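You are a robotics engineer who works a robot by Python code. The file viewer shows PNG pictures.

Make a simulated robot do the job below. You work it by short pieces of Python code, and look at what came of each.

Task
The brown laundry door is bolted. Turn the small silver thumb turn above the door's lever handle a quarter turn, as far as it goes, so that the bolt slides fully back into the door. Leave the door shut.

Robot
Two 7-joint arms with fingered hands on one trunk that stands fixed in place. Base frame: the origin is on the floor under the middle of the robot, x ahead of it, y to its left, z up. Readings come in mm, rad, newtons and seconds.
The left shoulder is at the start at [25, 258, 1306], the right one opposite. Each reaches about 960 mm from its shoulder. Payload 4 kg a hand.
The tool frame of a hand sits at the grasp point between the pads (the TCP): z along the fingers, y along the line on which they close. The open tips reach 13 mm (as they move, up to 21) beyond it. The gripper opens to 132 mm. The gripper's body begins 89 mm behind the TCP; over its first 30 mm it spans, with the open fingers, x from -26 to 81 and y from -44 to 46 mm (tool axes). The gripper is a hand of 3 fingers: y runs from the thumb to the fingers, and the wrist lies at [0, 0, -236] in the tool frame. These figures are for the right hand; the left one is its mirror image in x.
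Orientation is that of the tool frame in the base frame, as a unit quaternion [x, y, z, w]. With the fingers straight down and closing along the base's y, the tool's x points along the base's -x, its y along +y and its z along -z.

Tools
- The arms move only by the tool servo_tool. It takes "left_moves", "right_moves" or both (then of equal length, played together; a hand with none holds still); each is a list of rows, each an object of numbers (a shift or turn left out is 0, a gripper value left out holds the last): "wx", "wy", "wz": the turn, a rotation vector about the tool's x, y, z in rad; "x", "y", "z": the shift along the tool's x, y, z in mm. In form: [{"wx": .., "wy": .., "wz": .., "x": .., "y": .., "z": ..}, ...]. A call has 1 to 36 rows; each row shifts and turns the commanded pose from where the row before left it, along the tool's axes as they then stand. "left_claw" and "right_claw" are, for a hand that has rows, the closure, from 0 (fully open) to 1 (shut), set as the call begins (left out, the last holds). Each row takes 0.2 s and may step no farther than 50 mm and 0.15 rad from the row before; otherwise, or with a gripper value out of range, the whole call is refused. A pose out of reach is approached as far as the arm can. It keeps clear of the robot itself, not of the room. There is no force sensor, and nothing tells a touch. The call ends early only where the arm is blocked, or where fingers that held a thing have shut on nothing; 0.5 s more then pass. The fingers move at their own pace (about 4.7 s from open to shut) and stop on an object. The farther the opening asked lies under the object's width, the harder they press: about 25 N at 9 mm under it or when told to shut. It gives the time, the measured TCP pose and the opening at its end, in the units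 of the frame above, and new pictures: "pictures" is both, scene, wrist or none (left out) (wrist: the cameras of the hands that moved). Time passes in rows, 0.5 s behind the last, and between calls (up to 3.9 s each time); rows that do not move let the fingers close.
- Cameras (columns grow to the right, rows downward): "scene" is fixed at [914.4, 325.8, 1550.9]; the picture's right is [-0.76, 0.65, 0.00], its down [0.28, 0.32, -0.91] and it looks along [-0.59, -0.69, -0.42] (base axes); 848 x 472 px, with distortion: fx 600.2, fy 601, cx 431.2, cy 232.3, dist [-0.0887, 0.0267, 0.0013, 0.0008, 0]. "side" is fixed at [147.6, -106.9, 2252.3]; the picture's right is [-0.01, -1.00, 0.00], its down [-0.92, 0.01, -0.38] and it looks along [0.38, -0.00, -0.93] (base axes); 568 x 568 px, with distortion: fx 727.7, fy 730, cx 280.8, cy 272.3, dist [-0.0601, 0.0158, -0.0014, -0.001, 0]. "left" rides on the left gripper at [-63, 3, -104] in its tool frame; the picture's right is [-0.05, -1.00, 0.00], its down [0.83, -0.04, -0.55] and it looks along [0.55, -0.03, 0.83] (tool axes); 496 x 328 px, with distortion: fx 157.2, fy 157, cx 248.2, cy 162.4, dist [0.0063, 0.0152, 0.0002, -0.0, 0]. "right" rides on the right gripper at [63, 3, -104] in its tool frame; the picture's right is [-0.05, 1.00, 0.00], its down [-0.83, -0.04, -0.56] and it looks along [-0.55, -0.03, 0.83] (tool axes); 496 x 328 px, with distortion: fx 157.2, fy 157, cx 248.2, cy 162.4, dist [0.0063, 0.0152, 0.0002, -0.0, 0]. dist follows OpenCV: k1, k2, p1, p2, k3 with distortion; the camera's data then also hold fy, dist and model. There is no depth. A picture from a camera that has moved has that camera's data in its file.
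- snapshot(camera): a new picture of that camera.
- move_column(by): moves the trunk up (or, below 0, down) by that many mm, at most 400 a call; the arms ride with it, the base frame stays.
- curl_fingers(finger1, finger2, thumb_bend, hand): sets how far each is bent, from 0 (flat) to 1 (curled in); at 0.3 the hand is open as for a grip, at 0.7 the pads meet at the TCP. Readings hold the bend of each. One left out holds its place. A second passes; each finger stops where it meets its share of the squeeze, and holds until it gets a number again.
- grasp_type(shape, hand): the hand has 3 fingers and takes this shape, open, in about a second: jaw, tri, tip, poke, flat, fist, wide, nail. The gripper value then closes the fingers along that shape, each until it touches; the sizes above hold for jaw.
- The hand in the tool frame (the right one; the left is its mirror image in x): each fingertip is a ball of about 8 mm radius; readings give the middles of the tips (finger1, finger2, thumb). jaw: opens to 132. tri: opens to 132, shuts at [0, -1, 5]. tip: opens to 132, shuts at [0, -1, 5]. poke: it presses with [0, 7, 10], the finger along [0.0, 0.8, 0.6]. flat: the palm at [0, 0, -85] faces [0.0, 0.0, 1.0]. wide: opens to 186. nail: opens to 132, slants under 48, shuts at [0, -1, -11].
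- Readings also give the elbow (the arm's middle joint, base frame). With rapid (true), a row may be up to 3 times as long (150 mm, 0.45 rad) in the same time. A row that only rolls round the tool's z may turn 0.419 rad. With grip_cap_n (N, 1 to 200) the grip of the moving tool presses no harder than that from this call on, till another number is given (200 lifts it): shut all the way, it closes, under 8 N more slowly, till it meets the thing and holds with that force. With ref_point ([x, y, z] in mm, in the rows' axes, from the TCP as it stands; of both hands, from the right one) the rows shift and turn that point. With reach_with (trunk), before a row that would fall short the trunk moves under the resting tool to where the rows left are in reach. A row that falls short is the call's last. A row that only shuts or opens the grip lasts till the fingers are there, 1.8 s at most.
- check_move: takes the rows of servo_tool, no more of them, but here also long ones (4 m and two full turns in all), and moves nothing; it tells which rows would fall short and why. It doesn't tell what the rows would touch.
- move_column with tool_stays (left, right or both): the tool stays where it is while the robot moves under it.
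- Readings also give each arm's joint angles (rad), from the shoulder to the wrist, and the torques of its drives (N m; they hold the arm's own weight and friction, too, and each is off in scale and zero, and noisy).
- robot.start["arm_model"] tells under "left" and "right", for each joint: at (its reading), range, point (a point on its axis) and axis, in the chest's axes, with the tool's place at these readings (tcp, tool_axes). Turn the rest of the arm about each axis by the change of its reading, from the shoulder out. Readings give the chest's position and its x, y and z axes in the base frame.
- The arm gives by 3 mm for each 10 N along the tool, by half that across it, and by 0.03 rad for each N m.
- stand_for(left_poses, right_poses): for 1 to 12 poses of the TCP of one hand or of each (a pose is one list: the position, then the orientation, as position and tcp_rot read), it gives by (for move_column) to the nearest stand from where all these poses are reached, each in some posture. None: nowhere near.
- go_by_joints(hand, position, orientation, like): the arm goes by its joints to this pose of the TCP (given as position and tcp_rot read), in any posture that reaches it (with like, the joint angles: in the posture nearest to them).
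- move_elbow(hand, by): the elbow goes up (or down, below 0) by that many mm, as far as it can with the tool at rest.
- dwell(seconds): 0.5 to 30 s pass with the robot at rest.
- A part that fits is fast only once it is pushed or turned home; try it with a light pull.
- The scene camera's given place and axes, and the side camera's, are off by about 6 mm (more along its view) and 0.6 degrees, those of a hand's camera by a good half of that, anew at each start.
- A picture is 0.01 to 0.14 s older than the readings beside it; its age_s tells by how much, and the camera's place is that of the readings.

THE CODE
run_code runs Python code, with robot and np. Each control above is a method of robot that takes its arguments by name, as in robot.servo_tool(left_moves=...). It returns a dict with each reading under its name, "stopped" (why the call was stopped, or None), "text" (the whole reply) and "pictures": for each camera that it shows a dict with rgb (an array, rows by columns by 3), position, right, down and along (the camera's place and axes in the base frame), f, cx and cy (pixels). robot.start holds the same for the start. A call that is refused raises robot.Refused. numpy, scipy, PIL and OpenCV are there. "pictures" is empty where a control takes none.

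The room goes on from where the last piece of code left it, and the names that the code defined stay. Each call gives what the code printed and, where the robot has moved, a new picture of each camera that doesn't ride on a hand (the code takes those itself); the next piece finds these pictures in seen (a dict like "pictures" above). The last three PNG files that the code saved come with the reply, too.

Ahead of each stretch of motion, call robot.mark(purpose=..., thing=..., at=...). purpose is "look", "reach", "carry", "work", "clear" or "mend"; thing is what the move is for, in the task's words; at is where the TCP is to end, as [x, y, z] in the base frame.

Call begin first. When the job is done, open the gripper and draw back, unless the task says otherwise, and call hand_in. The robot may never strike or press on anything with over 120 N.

Request:
begin()

```text
The code runs in /workdir/runs/start0.
time_s: 0.0
left_position: [484.3, 70.0, 1302.6]
left_tcp_rot: [0.0, 1.0, 0.0, -0.001]
left_opening: 131.8
left_shape: jaw
left_bend: [0.3, 0.3, 0.3]
left_fingertips: [[-11.6, 74.2, 4.8], [11.9, 74.0, 4.8], [-0.2, -75.1, 3.4]]
left_joint angles: [1.855, 0.454, -1.299, 1.41, -1.405, 1.972, -0.55]
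left_joint torques: [19.99, -1.18, 6.94, -1.85, 0.98, -0.17, -0.28]
left_elbow: [330.8, 382.1, 1392.5]
right_position: [406.4, -277.1, 1364.3]
right_tcp_rot: [0.001, 1.0, 0.0, 0.0]
right_opening: 131.9
right_shape: jaw
right_bend: [0.3, 0.3, 0.3]
right_fingertips: [[11.9, 74.6, 4.9], [-12.4, 73.8, 4.5], [0.0, -75.5, 4.1]]
right_joint angles: [-0.031, 2.475, 0.356, 1.751, -0.649, 1.571, 1.963]
right_joint torques: [11.65, 7.84, 5.7, -7.68, 0.91, -0.04, 0.11]
right_elbow: [76.1, -460.4, 1576.5]
trunk travel left (down, up): [-333.0, 128.0]
chest position: [-11.6, -0.7, 1307.0]
chest axes: [[0.9989, -0.0002, -0.0469], [0.0002, 1.0, 0.0007], [0.0469, -0.0007, 0.9989]]
at 0 s; pictures: scene, side
```

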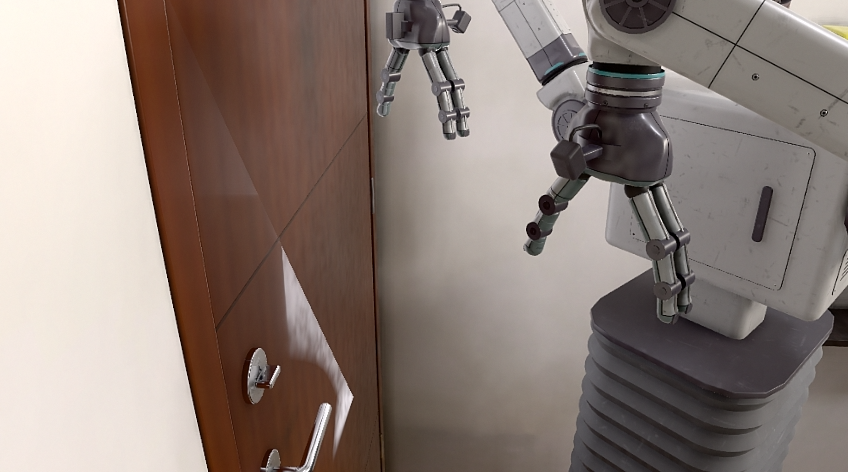

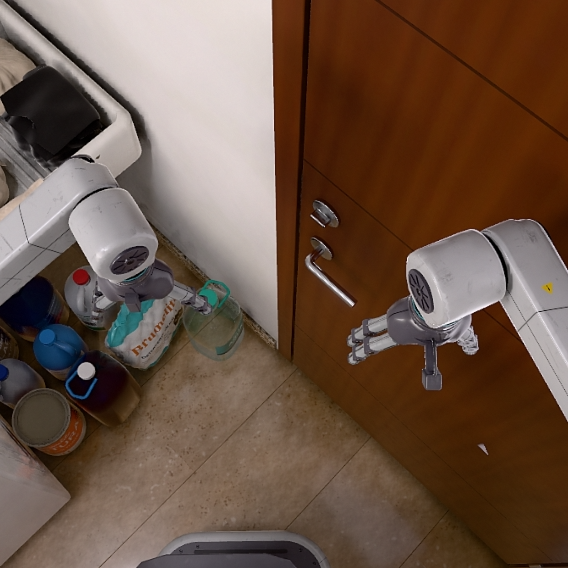

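```python
import cv2, json
from PIL import Image
print(robot.start.keys())
print(robot.start['arm_model'])
P={}
for c in ['scene','side','left','right']:
    r=robot.snapshot(camera=c)
    P[c]=r['pictures'][c]
    print(c,{k:v for k,v in P[c].items() if k!='rgb'})
    Image.fromarray(P[c]['rgb']).save(f'{c}0.png')
def crop(img,x0,y0,x1,y1,s,name):
    im=Image.fromarray(img).crop((x0,y0,x1,y1)).resize(((x1-x0)*s,(y1-y0)*s),Image.BICUBIC); im.save(name)
Image.fromarray(np.vstack([P['left']['rgb'],P['right']['rgb']])).resize((992,1312),Image.BICUBIC).save('w.png')
crop(P['scene']['rgb'],220,330,360,472,7,'a.png')
crop(P['side']['rgb'],280,180,380,320,7,'b.png')
```

```text
dict_keys(['stopped', 'text', 'time_s', 'left_position', 'left_tcp_rot', 'left_opening', 'left_shape', 'left_bend', 'left_fingertips', 'left_joint angles', 'left_joint torques', 'left_elbow', 'right_position', 'right_tcp_rot', 'right_opening', 'right_shape', 'right_bend', 'right_fingertips', 'right_joint angles', 'right_joint torques', 'right_elbow', 'trunk travel left (down, up)', 'chest position', 'chest axes', 'pictures', 'arm_model'])
{'left': {'at': [1.85563, 0.45326, -1.29783, 1.41075, -1.40447, 1.97257, -0.54978], 'range': [[-1.15192, 2.96706], [-0.40143, 2.56563], [-2.56563, 2.56563], [0.03491, 2.51327], [-2.86234, 2.86234], [-2.00713, 2.00713], [-3.00197, 3.00197]], 'point': [[36.2, 185.6, 0.6], [36.2, 259.1, 0.6], [124.0, 303.7, 26.5], [339.3, 380.6, 99.1], [419.4, 305.1, 154.5], [480.7, 72.4, 256.7], [483.4, 72.3, 201.8]], 'axis': [[0.0, -1.0, 0.0007], [-0.2837, 0.0007, 0.9589], [-0.8621, -0.438, -0.2548], [0.3864, -0.243, -0.8897], [-0.461, 0.7846, -0.4145], [0.8518, 0.5223, 0.0412], [-0.0488, 0.0007, 0.9988]], 'slides': [False, False, False, False, False, False, False], 'tcp': [492.2, 72.2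, 20.7], 'tool_axes': [[-0.9988, 0.0002, -0.0488], [0.0003, 1.0, -0.0007], [0.0488, -0.0007, -0.9988]]}, 'right': {'at': [-0.03089, 2.47575, 0.35657, 1.75091, -0.64874, 1.5701, 1.96297], 'range': [[-1.15192, 2.96706], [-0.40143, 2.56563], [-2.56563, 2.56563], [0.03491, 2.51327], [-2.86234, 2.86234], [-2.00713, 2.00713], [-3.00197, 3.00197]], 'point': [[36.2, -183.7, 0.9], [36.2, -257.3, 0.9], [38.4, -320.1, 81.1], [73.4, -458.2, 274.0], [189.4, -430.4, 304.9], [398.5, -273.8, 315.0], [401.2, -273.8, 260.1]], 'axis': [[0.0, -1.0, 0.0007], [-0.9996, 0.0001, 0.028], [0.022, -0.6172, 0.7865], [-0.3327, 0.7373, 0.5879], [0.9236, 0.3808, 0.0452], [-0.3803, 0.9247, -0.0194], [0.0498, -0.0005, -0.9988]], 'slides': [False, False, False, False, False, False, False], 'tcp': [410.3, -273.9, 79.0], 'tool_axes': [[-0.9988, 0.0016, -0.0498], [0.0017, 1.0, -0.0004], [0.0498, -0.0005, -0.9988]]}}
scene {'position': array([ 914.4,  325.8, 1550.9]), 'right': array([-0.7582,  0.652 ,  0.    ]), 'down': array([ 0.2754,  0.3203, -0.9064]), 'along': array([-0.591 , -0.6873, -0.4224]), 'f': 600.2, 'cx': 431.2, 'cy': 232.3, 'fy': 601.0, 'dist': array([-0.0887,  0.0267,  0.0013,  0.0008,  0.    ]), 'model': 'radial', 'age_s': 0.034}
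side {'position': array([ 147.6, -106.9, 2252.3]), 'right': array([-0.013 , -0.9999,  0.    ]), 'down': array([-0.9249,  0.012 , -0.38  ]), 'along': array([ 0.38  , -0.0049, -0.925 ]), 'f': 727.7, 'cx': 280.8, 'cy': 272.3, 'fy': 730.0, 'dist': array([-0.0601,  0.0158, -0.0014, -0.001 ,  0.    ]), 'model': 'radial', 'age_s': 0.037}
left {'position': array([ 547.4,   73.6, 1406.4]), 'right': array([ 5.130e-02, -9.987e-01, -8.000e-04]), 'down': array([-0.8301, -0.043 ,  0.556 ]), 'along': array([-0.5553, -0.0279, -0.8312]), 'f': 157.2, 'cx': 248.2, 'cy': 162.4, 'fy': 157.0, 'dist': array([ 0.0063,  0.0152,  0.0002, -0.    ,  0.    ]), 'model': 'radial', 'age_s': 0.028}
right {'position': array([ 342.2, -271.9, 1467.2]), 'right': array([5.420e-02, 9.986e-01, 4.000e-04]), 'down': array([ 0.8303, -0.0453,  0.5555]), 'along': array([ 0.5546, -0.0297, -0.8315]), 'f': 157.2, 'cx': 248.2, 'cy': 162.4, 'fy': 157.0, 'dist': array([ 0.0063,  0.0152,  0.0002, -0.    ,  0.    ]), 'model': 'radial', 'age_s': 0.026}
at 0 s; pictures: w.png, a.png, b.png
```

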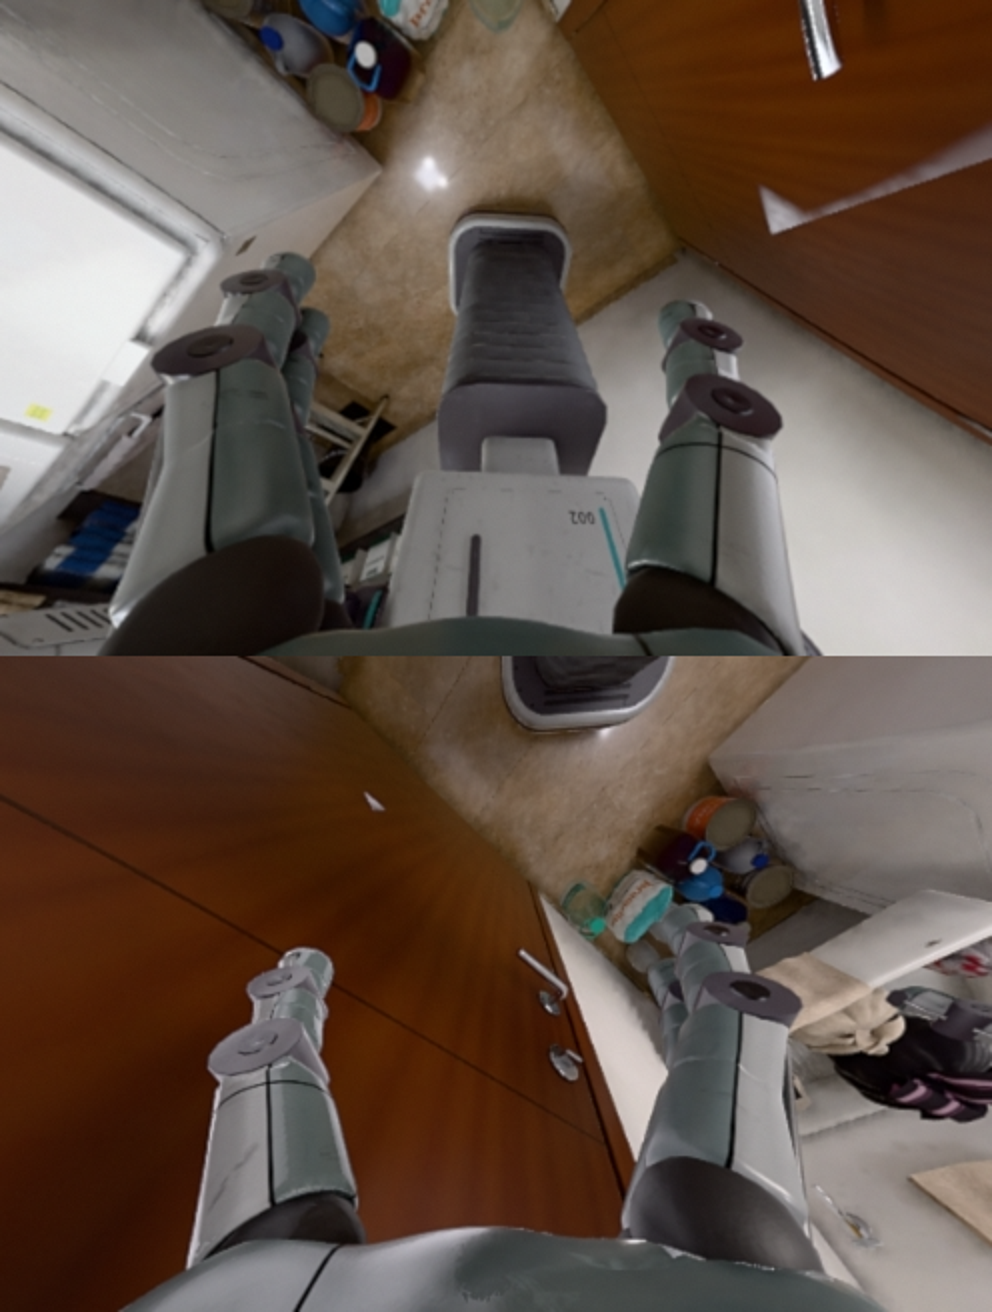

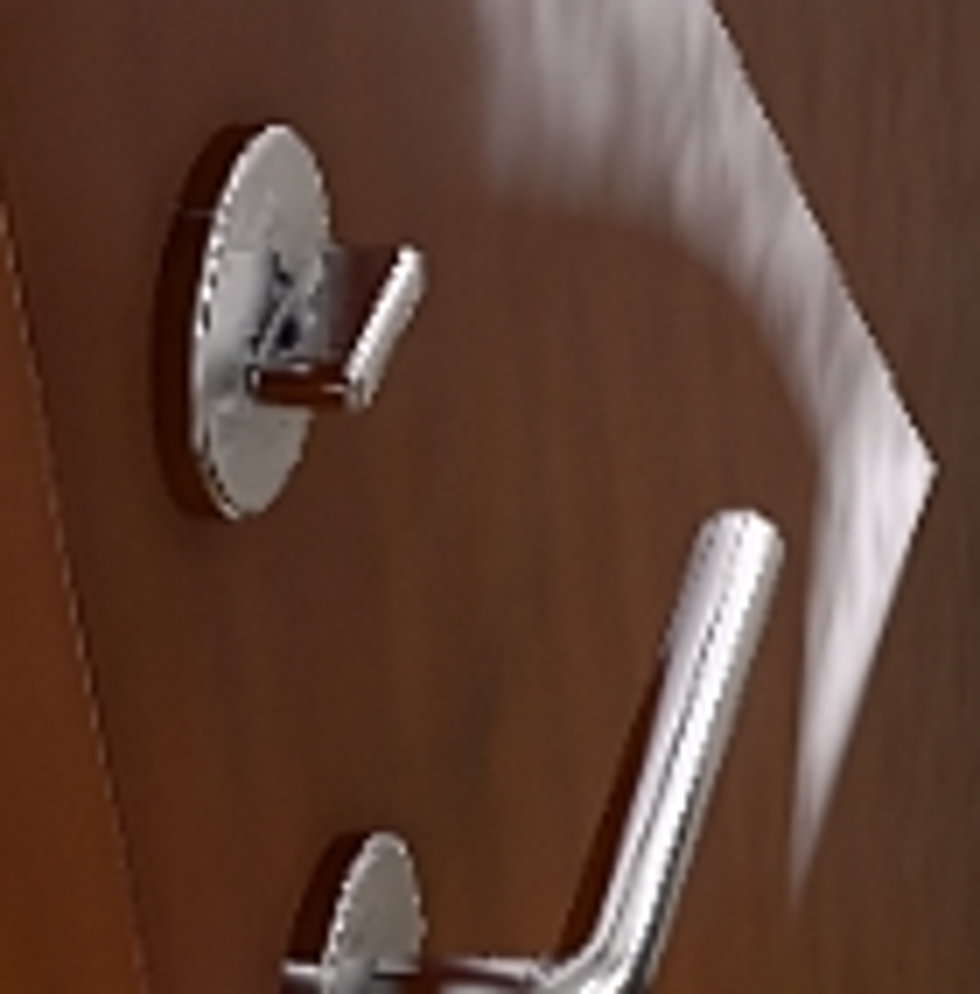

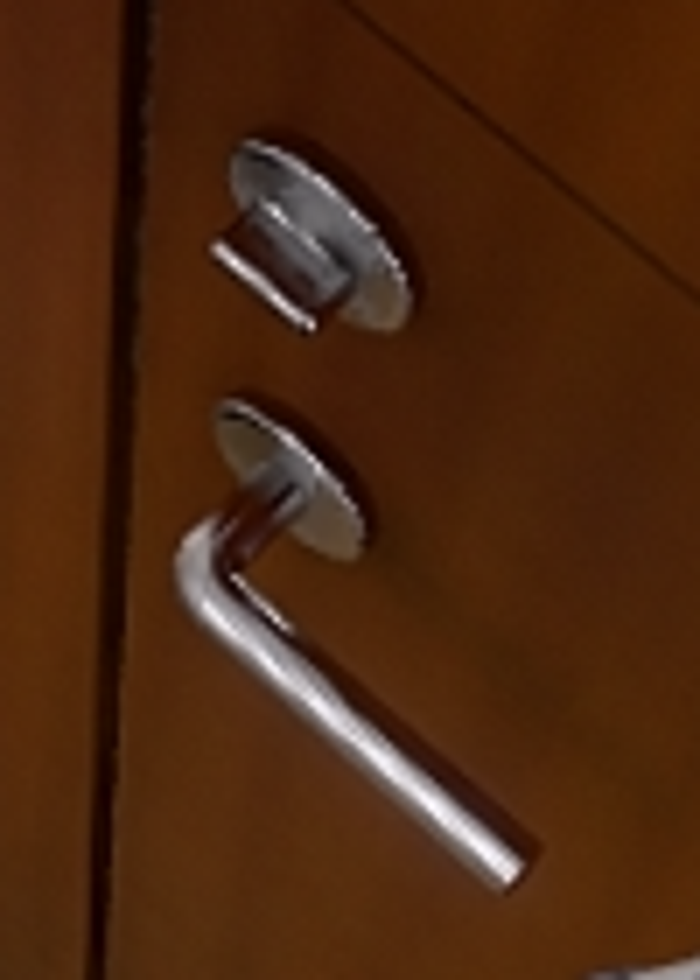

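```python
from scipy.spatial.transform import Rotation as R
np.set_printoptions(precision=3,suppress=True)
def ray(c,u,v):
    K=np.array([[c['f'],0,c['cx']],[0,c['fy'],c['cy']],[0,0,1]])
    x,y=cv2.undistortPoints(np.array([[[u,v]]],float),K,np.array(c['dist']))[0,0]
    d=c['right']*x+c['down']*y+c['along']; return np.array(c['position'],float),d/np.linalg.norm(d)
def proj(c,p):
    p=np.atleast_2d(p).astype(float)-c['position']
    q=np.stack([p@c['right'],p@c['down'],p@c['along']],1)
    K=np.array([[c['f'],0,c['cx']],[0,c['fy'],c['cy']],[0,0,1]])
    return cv2.projectPoints(q,np.zeros(3),np.zeros(3),K,np.array(c['dist']))[0][:,0]
def tri(obs):
    A=np.zeros((3,3));b=np.zeros(3);rs=[ray(*o) for o in obs]
    for o,d in rs:
        M=np.eye(3)-np.outer(d,d);A+=M;b+=M@o
    p=np.linalg.solve(A,b)
    return p,[round(float(np.linalg.norm(np.cross(p-o,d))),1) for o,d in rs]
a=lambda x,y:(P['scene'],220+x/7-.5,330+y/7-.5)
b=lambda x,y:(P['side'],280+x/7-.5,180+y/7-.5)
pts={'blade_near':(a(358,392),b(216,248)),'blade_far':(a(412,260),b(312,328)),'rose':(a(262,322),b(320,238)),'lever_end':(a(742,535),b(520,868)),'leverrose':(a(368,965),b(290,480))}
T={}
for k,o in pts.items():
    T[k],e=tri(o);print(k,T[k],e, proj(P['right'],T[k]))
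crop(P['right']['rgb'],245,135,315,225,11,'c.png')
# door lines
def hit(o,d,n,c): return o+d*(c-n@o)/(n@d)
for uv in [(293,362),(400,462),(505,566)]:
    print(hit(*ray(P['side'],*uv),np.array([0,0,1.]),0))
for uv in [(304,160),(412,248)]:
    print(hit(*ray(P['side'],*uv),np.array([0,0,1.]),1230))
for uv in [(378,0),(567,138)]:
    print(hit(*ray(P['side'],*uv),np.array([0,0,1.]),1600))
Image.fromarray(P['side']['rgb']).resize((1136,1136),Image.BICUBIC).save('b.png')
Image.fromarray(P['scene']['rgb']).resize((1696,944),Image.BICUBIC).save('a.png')
```

```text
blade_near [ 713.882 -166.38  1135.512] [2.4, 2.4] [[289.415 201.66 ]]
blade_far [ 692.046 -189.375 1135.908] [2.8, 2.8] [[282.304 196.957]]
rose [ 717.04  -192.187 1134.593] [2.7, 2.7] [[280.769 202.452]]
lever_end [ 605.446 -250.168  990.054] [3.9, 3.9] [[258.576 148.653]]
leverrose [ 715.975 -192.817  994.891] [4.0, 4.0] [[274.257 174.066]]
[ 764.039 -153.774    0.   ]
[ 446.09  -473.487    0.   ]
[ 141.682 -760.39     0.   ]
[ 763.456 -152.542 1230.   ]
[ 605.295 -315.342 1230.   ]
[ 753.049 -227.214 1600.   ]
[ 564.963 -416.153 1600.   ]
at 0 s; pictures: c.png, b.png, a.png
```

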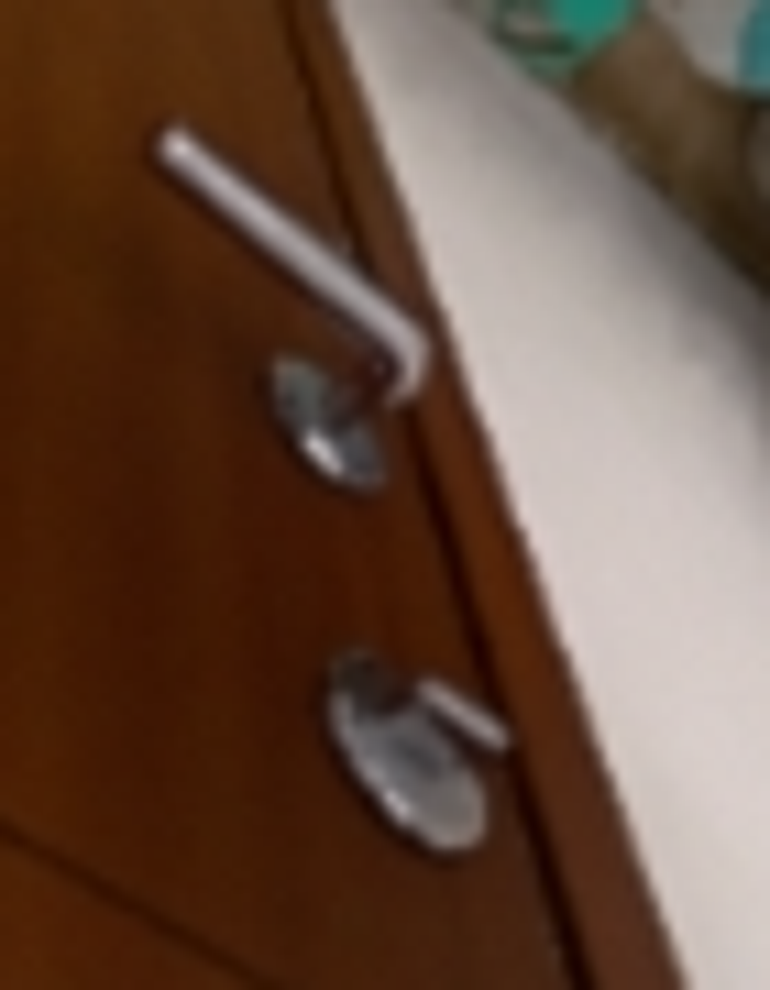

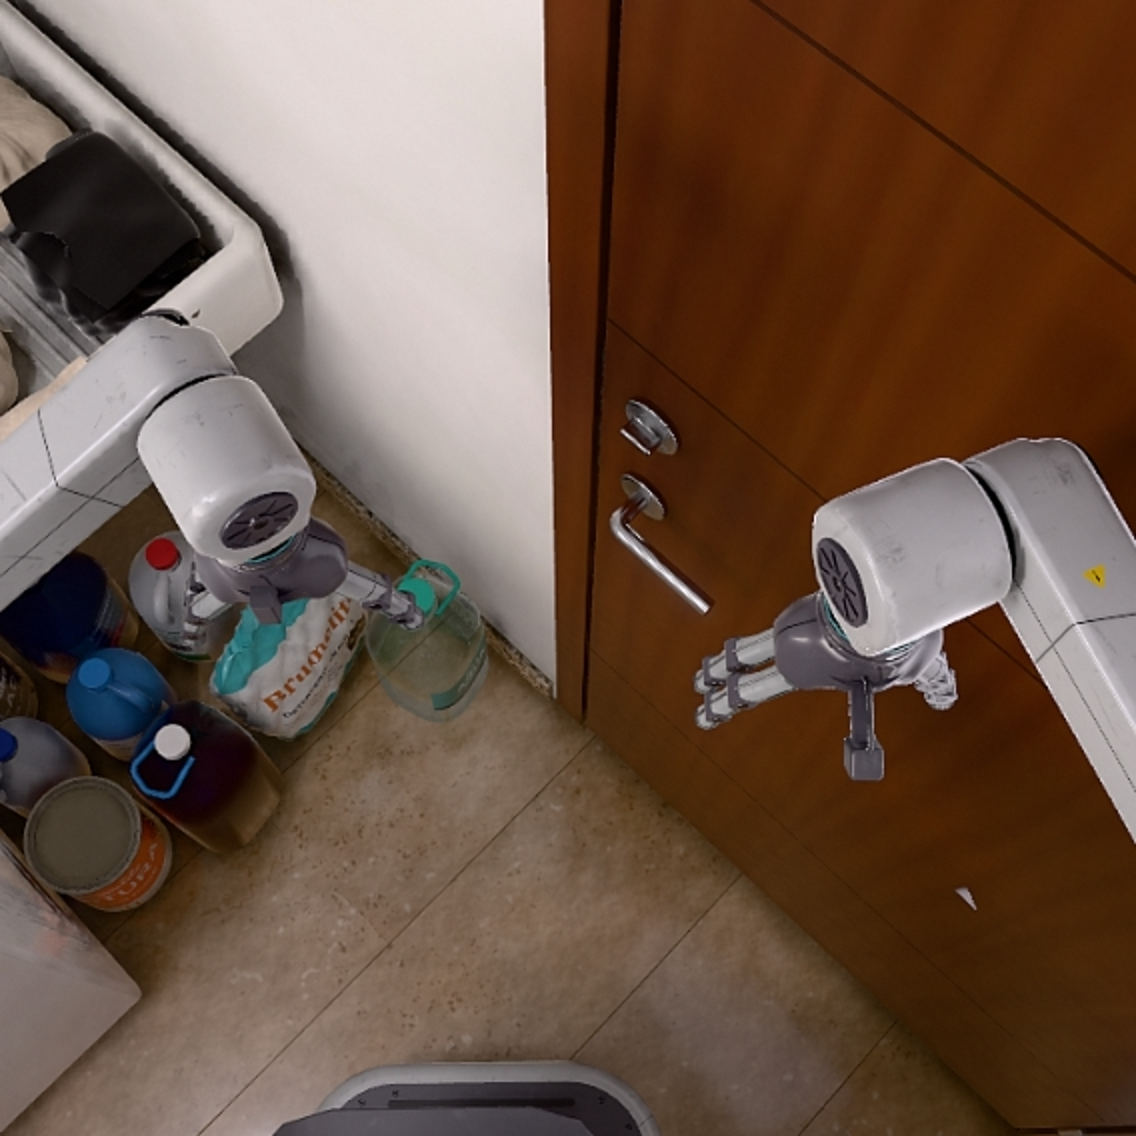

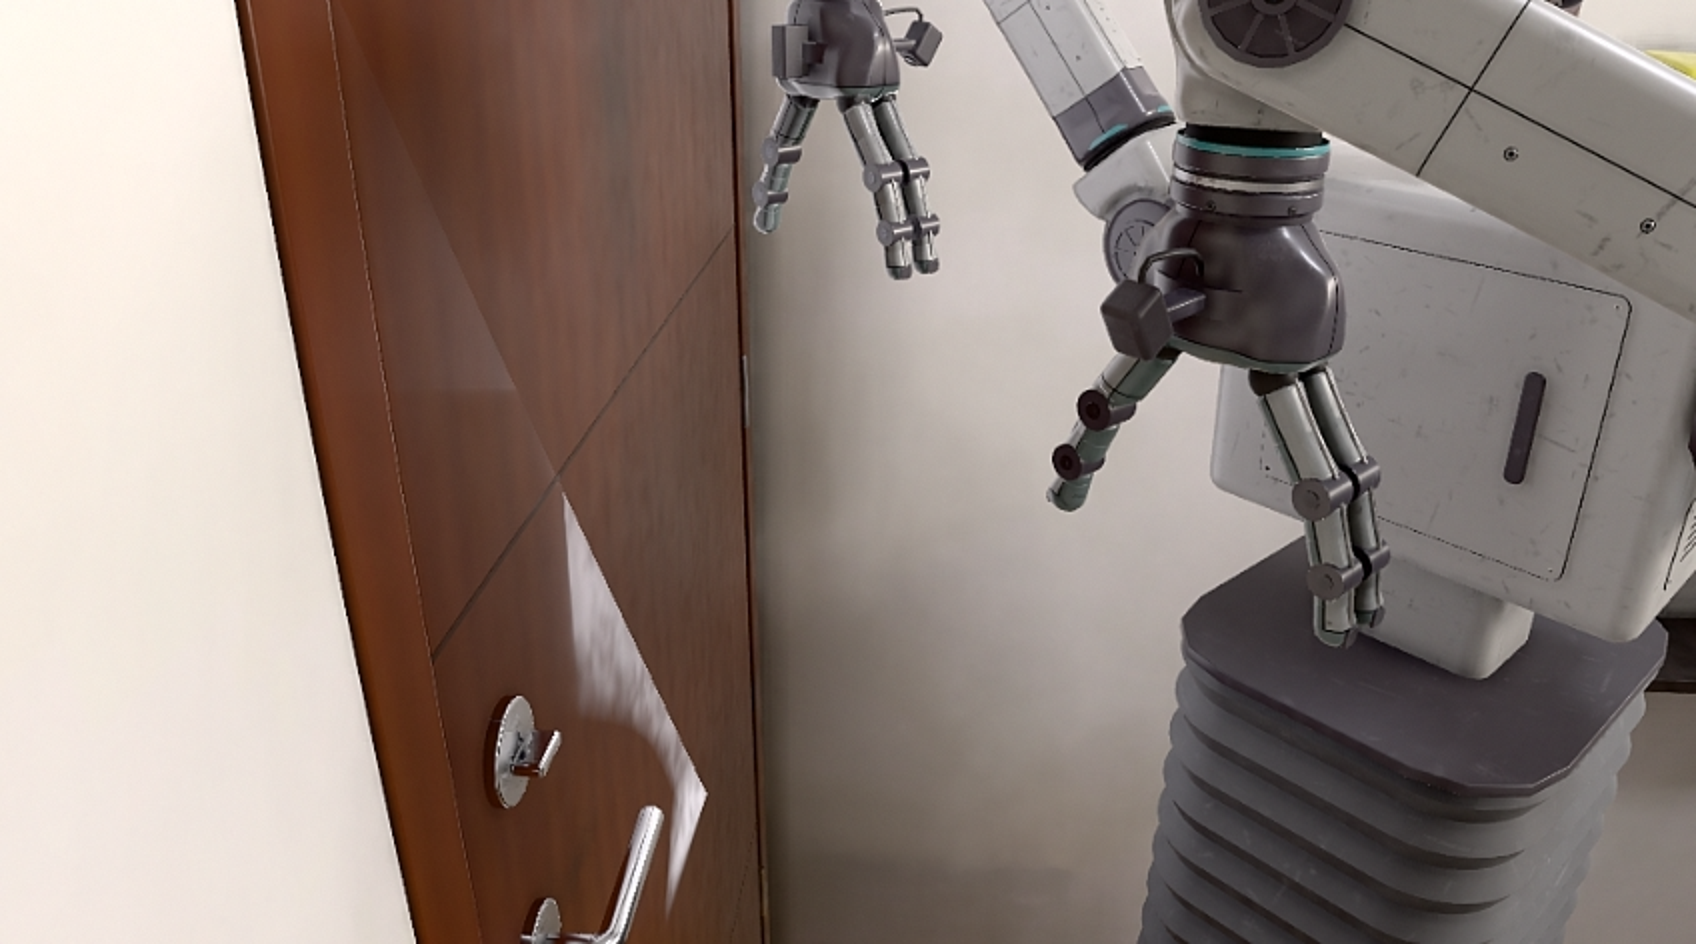

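```python
ang=np.radians(45.3)
t_left=np.array([np.cos(ang),np.sin(ang),0]); n=np.array([np.sin(ang),-np.cos(ang),0]); up=np.array([0,0,1.])
Rg=R.from_matrix(np.column_stack([-t_left,-up,n])); print(np.linalg.det(Rg.as_matrix()),Rg.as_matrix())
edge=(T['blade_near']+T['blade_far'])/2
def rows_from(poses):
    out=[]
    for (p0,R0),(p1,R1) in zip(poses[:-1],poses[1:]):
        d=R0.inv().apply(p1-p0); w=(R0.inv()*R1).as_rotvec()
        out.append(dict(x=float(d[0]),y=float(d[1]),z=float(d[2]),wx=float(w[0]),wy=float(w[1]),wz=float(w[2])))
    return out
def ease(N,k=3):
    v=np.array([min(1,(i+1)/(k+1),(N-i)/(k+1)) for i in range(N)]); return np.r_[0,np.cumsum(v)/v.sum()]
def line(p0,R0,p1,R1,N,k=3):
    w=(R0.inv()*R1).as_rotvec()
    return [(p0+(p1-p0)*s,R0*R.from_rotvec(w*s)) for s in ease(N,k)]
def pose(r): return np.array(r['left_position'],float),R.from_quat(r['left_tcp_rot'])
p0,R0=pose(robot.start)
pre=edge-55*n
path=line(p0,R0,pre,Rg,18)
rows=rows_from(path)
print(max(np.linalg.norm([r['wx'],r['wy'],r['wz']]) for r in rows))
print(robot.check_move(left_moves=rows)['text'])
print(robot.check_move(left_moves=rows+[dict(z=30),dict(z=30)]+[dict(wz=0.3)]*6)['text'])
print(robot.check_move(left_moves=rows+[dict(z=30),dict(z=30)]+[dict(wz=-0.3)]*6)['text'])
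```

```text
0.9999999999999996 [[-0.703  0.     0.711]
 [-0.711 -0.    -0.703]
 [ 0.    -1.    -0.   ]]
0.11469116960195477
every row is in reach
left fingertips at the last pose, as now bent (base frame): [[676.0, -133.0, 1063.0], [659.0, -150.0, 1063.0], [666.0, -141.0, 1212.0]]
every row is in reach
left fingertips at the last pose, as now bent (base frame): [[759.0, -134.0, 1166.0], [762.0, -130.0, 1142.0], [658.0, -235.0, 1120.0]]
every row is in reach
left fingertips at the last pose, as now bent (base frame): [[657.0, -237.0, 1142.0], [661.0, -233.0, 1166.0], [761.0, -131.0, 1120.0]]
at 0 s; pictures: scene, side
```

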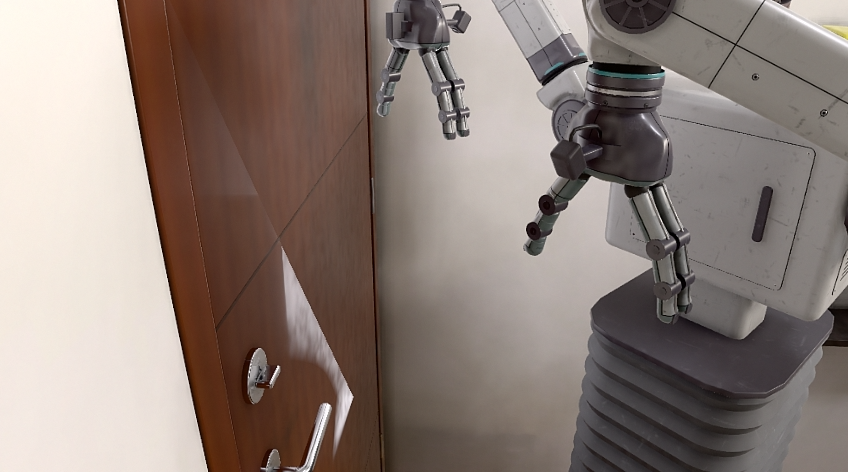

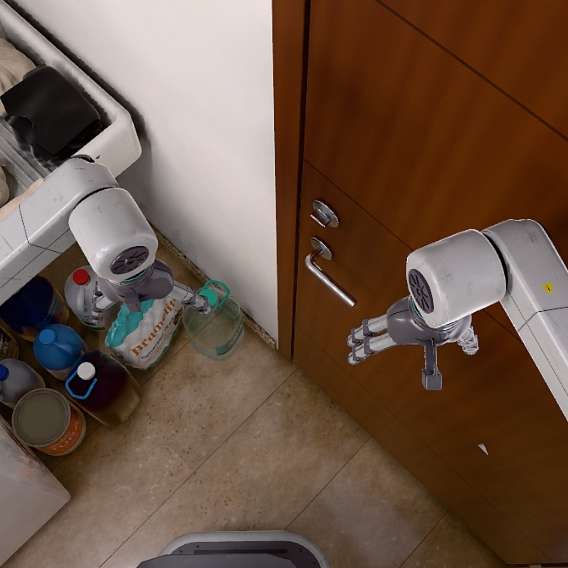

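```python
pre=edge-45*n
rows=rows_from(line(p0,R0,pre,Rg,18))
robot.mark(purpose="reach",thing="thumb turn",at=[float(v) for v in pre])
r=robot.servo_tool(left_moves=rows,left_claw=0.76,pictures="both")
cmd=(pre,Rg)
print(r['text']); r1=r
print(r['pictures'].keys())
L=r['pictures']['left']
Image.fromarray(L['rgb']).resize((1488,984),Image.BICUBIC).save('w.png')
print(pose(r)[0]-pre,(Rg.inv()*pose(r)[1]).as_rotvec())
for k in T: print(k,proj(L,T[k]))
```

```text
time_s: 4.9
left_position: [668.7, -147.8, 1136.6]
left_tcp_rot: [0.273, -0.652, 0.653, -0.273]
left_opening: 31.1
left_shape: jaw
left_bend: [0.61, 0.61, 0.61]
left_fingertips: [[-12.4, 23.7, 4.8], [12.4, 24.6, 4.4], [0.2, -25.6, 4.4]]
left_joint angles: [0.855, 0.267, -0.902, 1.463, -2.632, 0.241, 0.257]
left_joint torques: [19.57, -3.12, 6.16, 7.79, 1.04, -0.91, -0.32]
left_elbow: [281.5, 324.9, 1089.6]
right_position: [406.3, -277.1, 1364.3]
right_tcp_rot: [0.001, 1.0, 0.0, -0.001]
right_opening: 131.9
right_shape: jaw
right_bend: [0.3, 0.3, 0.3]
right_fingertips: [[11.9, 74.6, 4.9], [-12.4, 73.8, 4.5], [0.0, -75.5, 4.1]]
right_joint angles: [-0.033, 2.477, 0.356, 1.751, -0.648, 1.569, 1.963]
right_joint torques: [11.81, 7.69, 6.28, -7.85, 0.86, -0.01, 0.12]
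right_elbow: [76.6, -458.5, 1580.3]
left joints allow a turn about the tool's z of: [3.665, -2.094]
trunk travel left (down, up): [-333.0, 128.0]
chest position: [-11.9, -1.2, 1307.3]
chest axes: [[0.9989, 0.0, -0.0465], [0.0, 1.0, 0.001], [0.0465, -0.001, 0.9989]]
dict_keys(['scene', 'left'])
[-2.278 -1.575  0.89 ] [ 0.001 -0.002 -0.001]
blade_near [[246.749 114.549]]
blade_far [[245.759 144.308]]
rose [[245.357 123.53 ]]
lever_end [[128.571 218.322]]
leverrose [[114.745 117.878]]
at 5 s; pictures: scene, side, w.png
```

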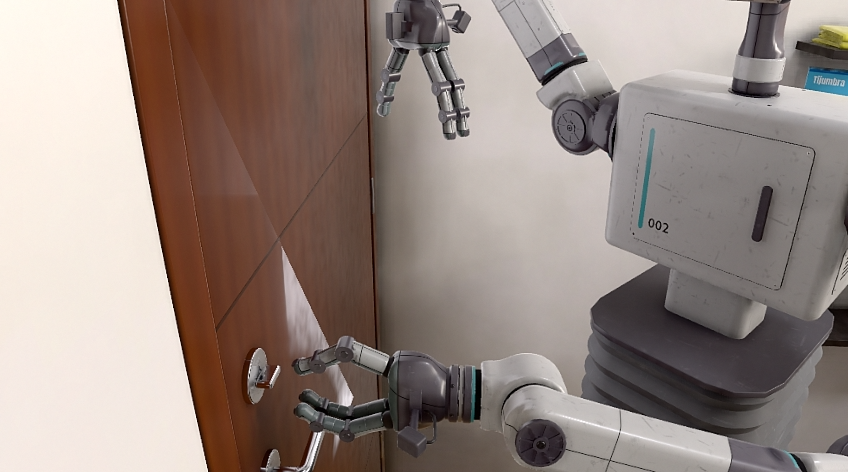

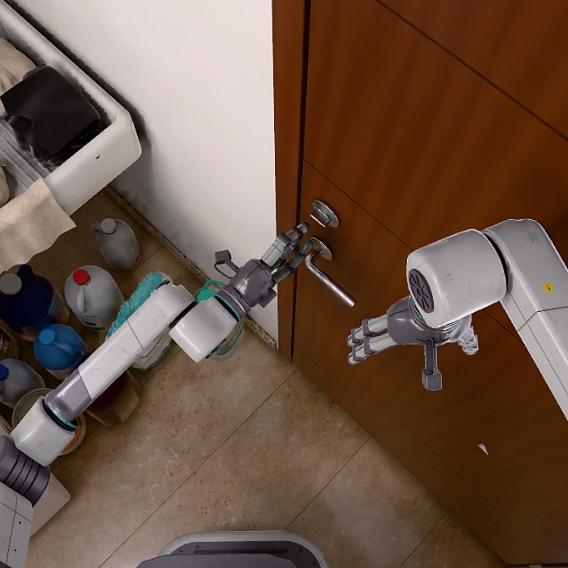

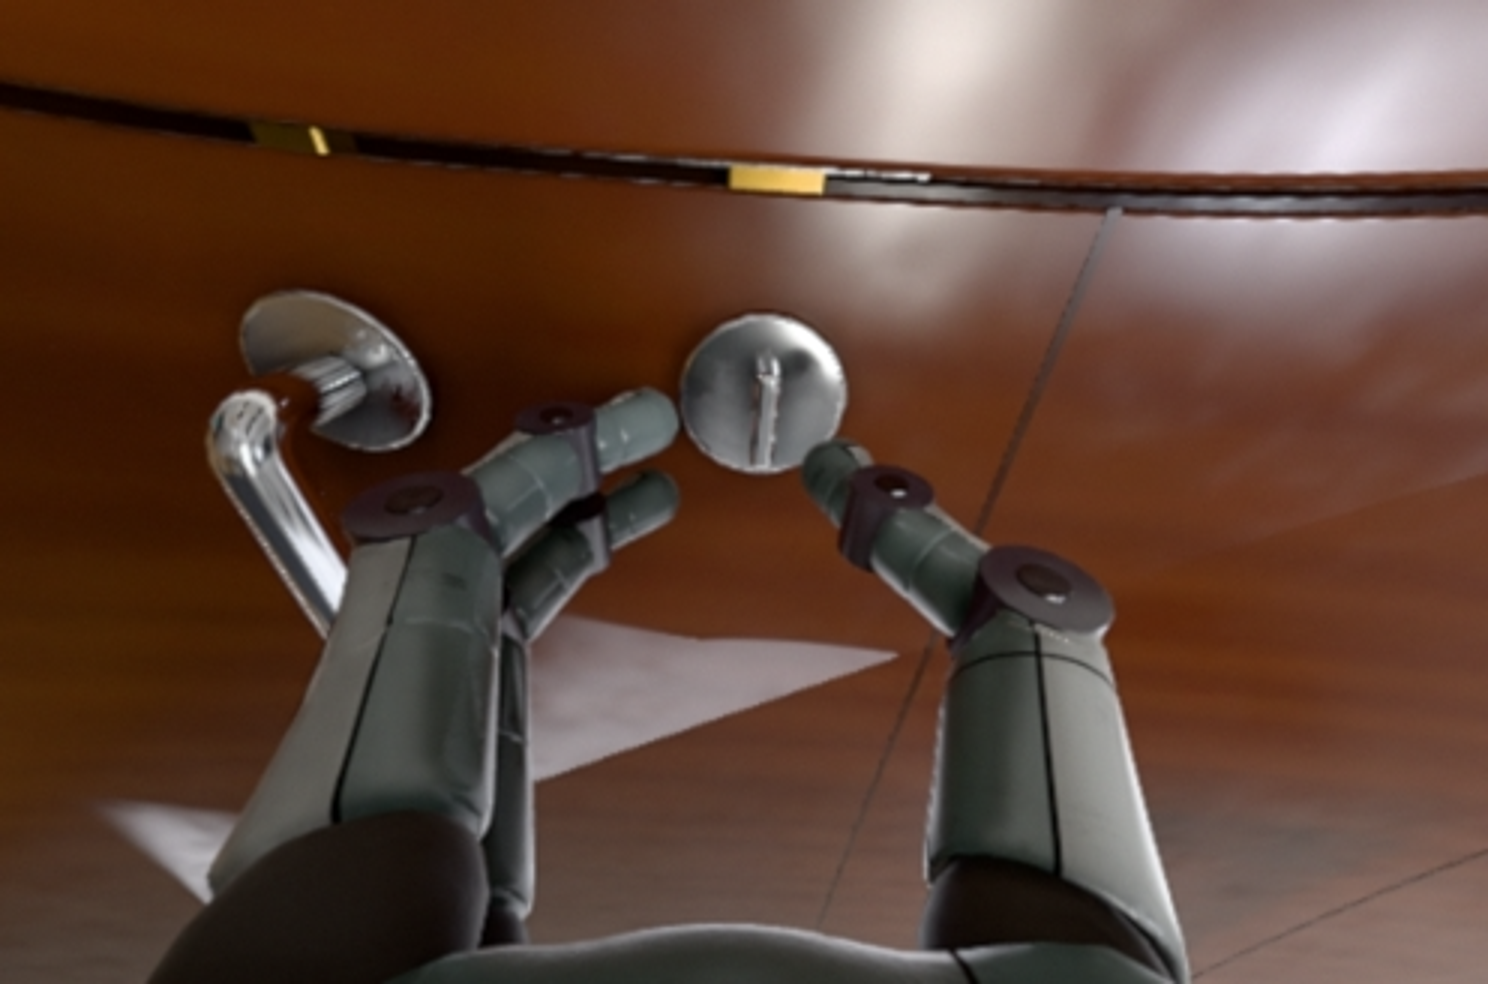

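```python
Q={c:robot.snapshot(camera=c) for c in ['scene','side','left','right']}
print(Q['left']['text'][:400])
Q={c:Q[c]['pictures'][c] for c in Q}
p1,R1=pose(r1)
tips=p1+R1.apply(np.array(r1['left_fingertips']))
def cropm(c,x0,y0,x1,y1,s,name,pts=(),rad=None):
    im=np.array(Image.fromarray(c['rgb']).crop((x0,y0,x1,y1)).resize(((x1-x0)*s,(y1-y0)*s),Image.BICUBIC))
    for i,p in enumerate(pts):
        u,v=proj(c,p)[0]; ce=(int(round((u+.5-x0)*s)),int(round((v+.5-y0)*s)))
        cv2.circle(im,ce,2,(0,255,0),-1)
        if rad is not None and rad[i]>0:
            cv2.circle(im,ce,int(rad[i]*c['f']/((p-c['position'])@c['along'])*s),(0,255,0),1)
    Image.fromarray(im).save(name)
pp=list(tips)+[T['blade_near'],T['blade_far'],T['rose']]; rad=[8,8,8,0,0,0]
cropm(Q['left'],190,90,300,190,10,'w.png',pp,rad)
cropm(Q['scene'],235,335,345,435,10,'a.png',pp,rad)
cropm(Q['side'],275,190,355,270,12,'b.png',pp,rad)
print({k:v for k,v in Q['left'].items() if k!='rgb'})
print(R1.inv().apply(Q['left']['position']-p1))
```

```text
taken
{'position': array([ 639.6,  -30.2, 1134.3]), 'right': array([0.034, 0.038, 0.999]), 'down': array([-0.979, -0.202,  0.041]), 'along': array([ 0.203, -0.979,  0.03 ]), 'f': 157.2, 'cx': 248.2, 'cy': 162.4, 'fy': 157.0, 'dist': array([ 0.006,  0.015,  0.   , -0.   ,  0.   ]), 'model': 'radial', 'age_s': 0.029}
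[ -63.317    2.131 -103.287]
at 5 s; pictures: w.png, a.png, b.png
```

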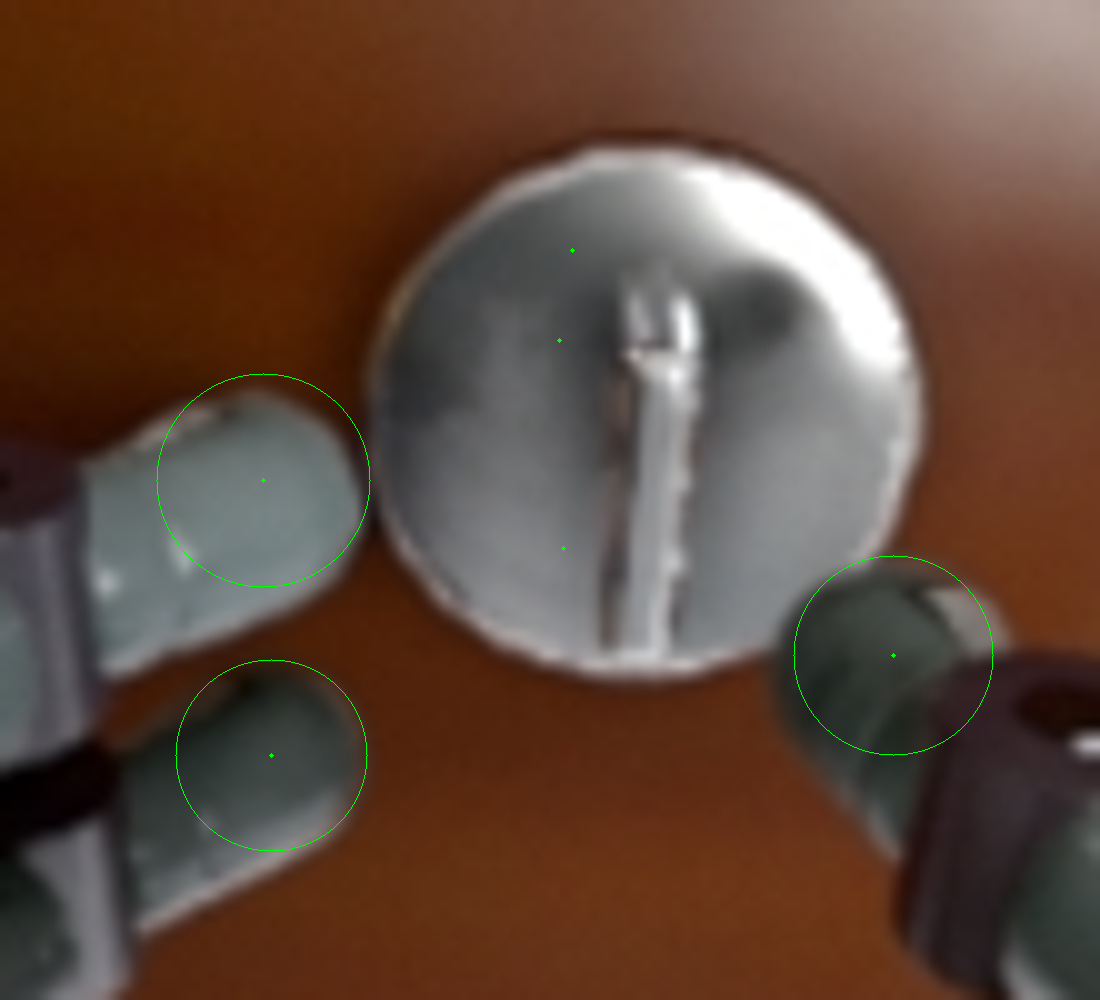

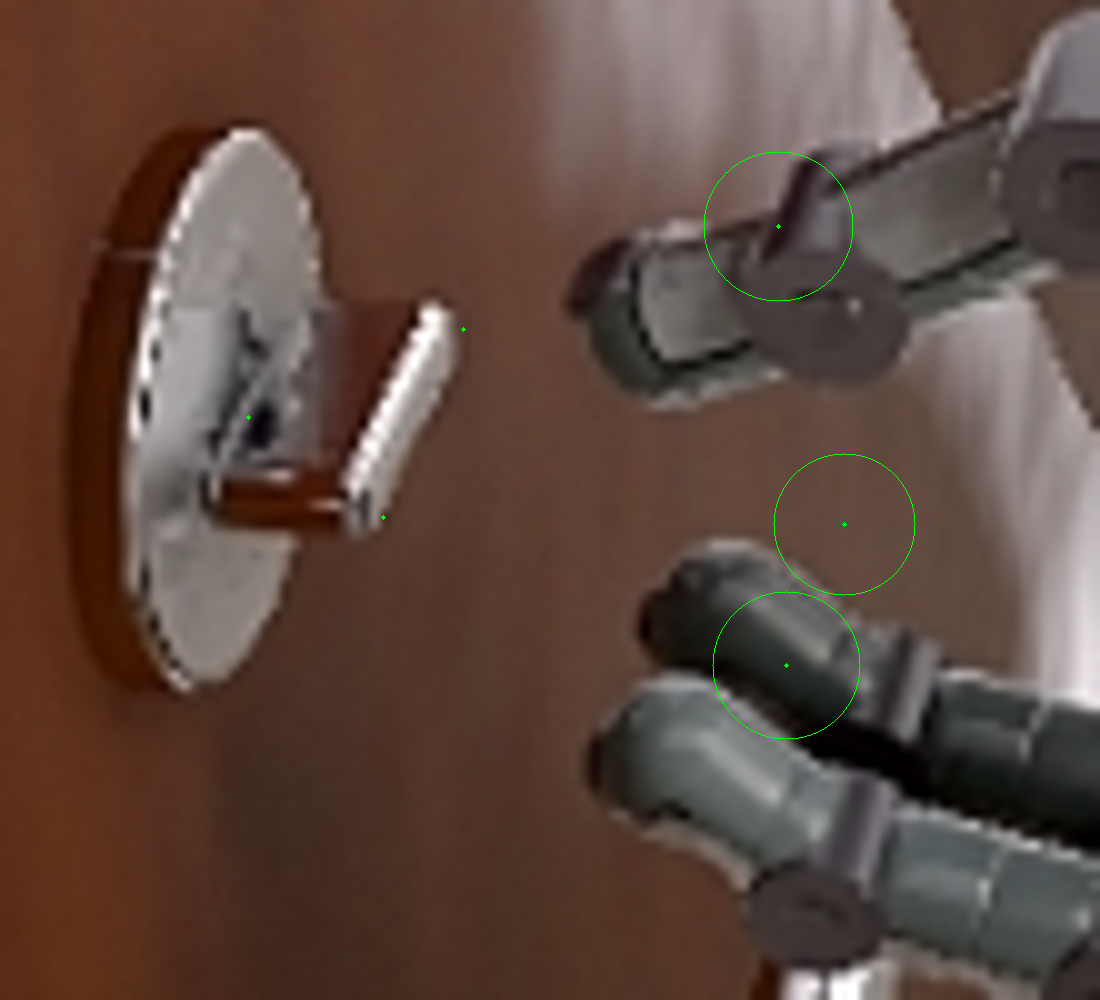

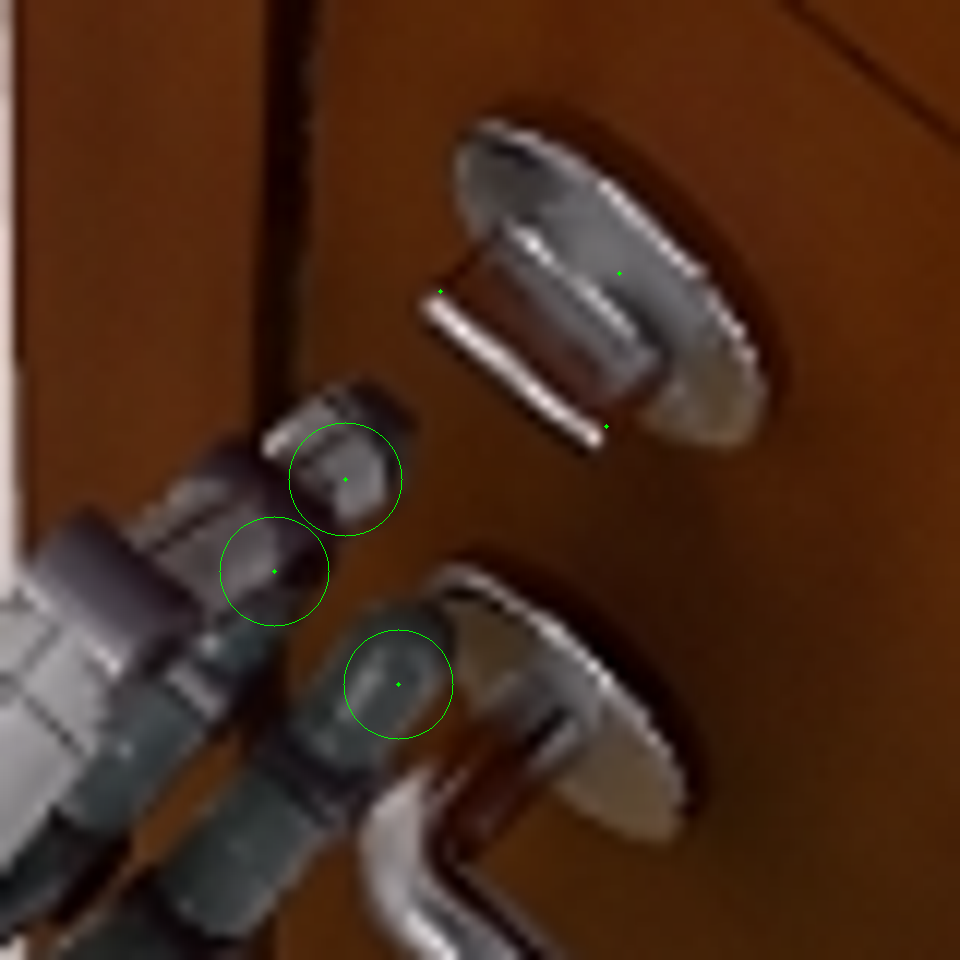

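```python
from scipy.optimize import least_squares
cs=lambda x,y:(235+x/10-.5,335+y/10-.5)
cd=lambda x,y:(275+x/12-.5,190+y/12-.5)
cl=lambda x,y:(190+x/10-.5,90+y/10-.5)
cr=lambda x,y:(245+x/11-.5,135+y/11-.5)
cams={'scene':Q['scene'],'side':Q['side'],'left':Q['left'],'right':P['right']}
obs=[('scene','t0',cs(675,750),1),('scene','t1',cs(730,612),1),('scene','t2',cs(665,328),1),
('side','t1',cd(398,655),1),('side','t2',cd(345,447),1),
('left','t0',cl(257,497),1),('left','t1',cl(266,768),1),('left','t2',cl(880,668),1),
('scene','bn',cs(365,512),.6),('scene','bf',cs(438,322),.8),('side','bn',cd(424,302),.6),('side','bf',cd(598,446),.6),('left','bn',cl(657,360),.8),('left','bf',cl(640,657),.8),
('right','bn',cr(508,748),.7),('right','bf',cr(418,686),.7),('right','ro',cr(408,752),.7),
('scene','ro',cs(222,410),.4),('side','ro',cd(608,287),.4),('left','ro',cl(645,412),.4)]
rim=[('scene',cs(245,128)),('scene',cs(195,692)),('scene',cs(322,280)),('scene',cs(127,500)),('scene',cs(275,600)),('scene',cs(160,250)),
('left',cl(645,143)),('left',cl(922,410)),('left',cl(640,682)),('left',cl(368,400)),('left',cl(450,607)),('left',cl(840,218)),
('side',cd(490,120)),('side',cd(455,165)),('side',cd(765,400)),('side',cd(735,447)),('side',cd(650,215))]
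names=list(cams)
def adj(c,x):
    c=dict(c);Rr=R.from_rotvec(x[3:]);c['position']=c['position']+x[:3]
    for k in['right','down','along']:c[k]=Rr.apply(c[k])
    return c
def model(x):
    C={k:adj(cams[k],x[6*i:6*i+6]) for i,k in enumerate(names)}
    ro=x[24:27];an,h,l,rr,ph=x[27:32]
    tl=np.array([np.cos(an),np.sin(an),0]);nn=np.array([np.sin(an),-np.cos(an),0])
    bd=tl*np.cos(ph)+up*np.sin(ph)
    pt={'t0':tips[0],'t1':tips[1],'t2':tips[2],'ro':ro,'bn':ro-h*nn+l*bd,'bf':ro-h*nn-l*bd}
    return C,pt,nn,rr
def res(x):
    C,pt,nn,rr=model(x);o=[]
    for c,k,uv,s in obs:o+=list((proj(C[c],pt[k])[0]-uv)/s)
    for c,uv in rim:
        q=hit(*ray(C[c],*uv),nn,nn@pt['ro']);o.append((np.linalg.norm(q-pt['ro'])-rr)/(0.5 if c=='left' else 1.2))
    for i,k in enumerate(names):
        s=1 if i<2 else .55
        o+=list(x[6*i:6*i+3]/(6*s))+list(x[6*i+3:6*i+6]/(0.01*s))
    o.append((x[27]-ang)/0.015)
    return np.array(o)
x0=np.r_[np.zeros(24),T['rose'],ang,20,16,30,0]
s=least_squares(res,x0,x_scale='jac');x=s.x
print(x[:24].reshape(4,6));print(x[24:],np.degrees(x[27]));print(np.sqrt(np.diag(np.linalg.inv(s.jac.T@s.jac)))[24:]);print(res(x))
C,pt,nn,rr=model(x)
for k in pt:print(k,pt[k],R1.inv().apply(pt[k]-p1))
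```

```text
[[-6.104  2.657  4.409 -0.003  0.006 -0.008]
 [-0.809 -0.077  0.408 -0.     0.002  0.002]
 [ 0.719  0.527  0.605  0.    -0.001  0.   ]
 [-0.668  2.038 -0.447  0.002  0.001  0.002]]
[ 706.303 -188.997 1144.707    0.781   19.974   16.012   30.238   -0.015] 44.72535627197811
[0.486 0.801 0.515 0.008 0.464 0.404 0.292 0.025]
[ 0.111  0.59   0.533  0.04   0.091 -1.231  0.252  0.48   0.319  0.641
 -0.14  -0.483 -0.203 -0.291  0.389 -0.241 -0.898  0.474  1.208  0.541
  0.611  0.322 -0.702  0.088  0.334 -0.888  0.103 -0.343 -0.591 -0.639
  0.97   0.201 -0.024  0.263  1.24  -0.505 -0.133 -0.441 -0.513  5.201
 -0.012 -0.157  1.039 -0.392  0.329  0.325 -0.492 -0.639  2.565 -1.272
  0.592 -0.839 -0.321 -0.223  0.17  -0.295 -0.258 -1.017  0.443  0.735
 -0.349  0.635 -0.827 -0.135 -0.013  0.068 -0.026  0.231  0.179  0.218
  0.16   0.183  0.042 -0.145  0.082 -0.202  0.617 -0.135  0.273  0.21
  0.365 -0.669]
t0 [ 680.837 -142.37  1112.9  ] [-12.4  23.7   4.8]
t1 [ 663.141 -159.751 1112.013] [12.4 24.6  4.4]
t2 [ 671.679 -150.998 1162.206] [  0.2 -25.6   4.4]
ro [ 706.303 -188.997 1144.707] [ 2.942 -8.033 55.711]
bn [ 703.622 -163.539 1144.471] [-13.305  -7.831  35.929]
bf [ 680.872 -186.072 1144.944] [18.713 -8.287 35.548]
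at 5 s; pictures: none, as the robot has not moved
```

```python
goal=pt['ro']-16.7*R1.apply([0,0,1])
d=R1.inv().apply(goal-p1);print(d)
ss=ease(6,1)
path=[(p1+R1.apply([d[0]*(1-(1-s)**2.5),d[1]*(1-(1-s)**2.5),d[2]*s]),R1) for s in np.clip(ss,0,1)]
robot.mark(purpose="reach",thing="thumb turn",at=[float(v) for v in goal])
r2=robot.servo_tool(left_moves=rows_from(path),left_claw=0.83,pictures="both")
def show(r):
    for k in ['stopped','time_s','left_position','left_tcp_rot','left_opening','left_bend','left_fingertips','left_joint angles','left_joint torques']:print(k,r[k])
    p,Rr=pose(r);print('rose in tool',Rr.inv().apply(pt['ro']-p),'rot',np.degrees((Rg.inv()*Rr).as_rotvec()))
    S={c:robot.snapshot(camera=c)['pictures'][c] for c in['scene','side','left']}
    cropm(S['left'],100,0,400,240,4,'w.png',[pt['ro'],pt['bn'],pt['bf']])
    cropm(S['scene'],225,325,345,435,8,'a.png')
    cropm(S['side'],275,180,355,260,10,'b.png')
    return S
S2=show(r2)
```

```text
[ 2.942 -8.033 39.011]
stopped None
time_s 6.5
left_position [695.6, -174.7, 1145.4]
left_tcp_rot [0.273, -0.651, 0.653, -0.275]
left_opening 24.1
left_bend [0.64, 0.64, 0.63]
left_fingertips [[-11.5, 18.4, 5.2], [12.1, 18.7, 4.5], [-0.2, -20.1, 4.4]]
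left_joint angles [0.918, 0.166, -0.911, 1.297, -2.52, 0.199, 0.126]
left_joint torques [20.64, -4.38, 5.7, 7.8, 1.1, -1.03, -0.27]
rose in tool [ 2.724  0.754 17.648] rot [ 0.212 -0.289  0.087]
at 7 s; pictures: scene, side, w.png, a.png, b.png
```

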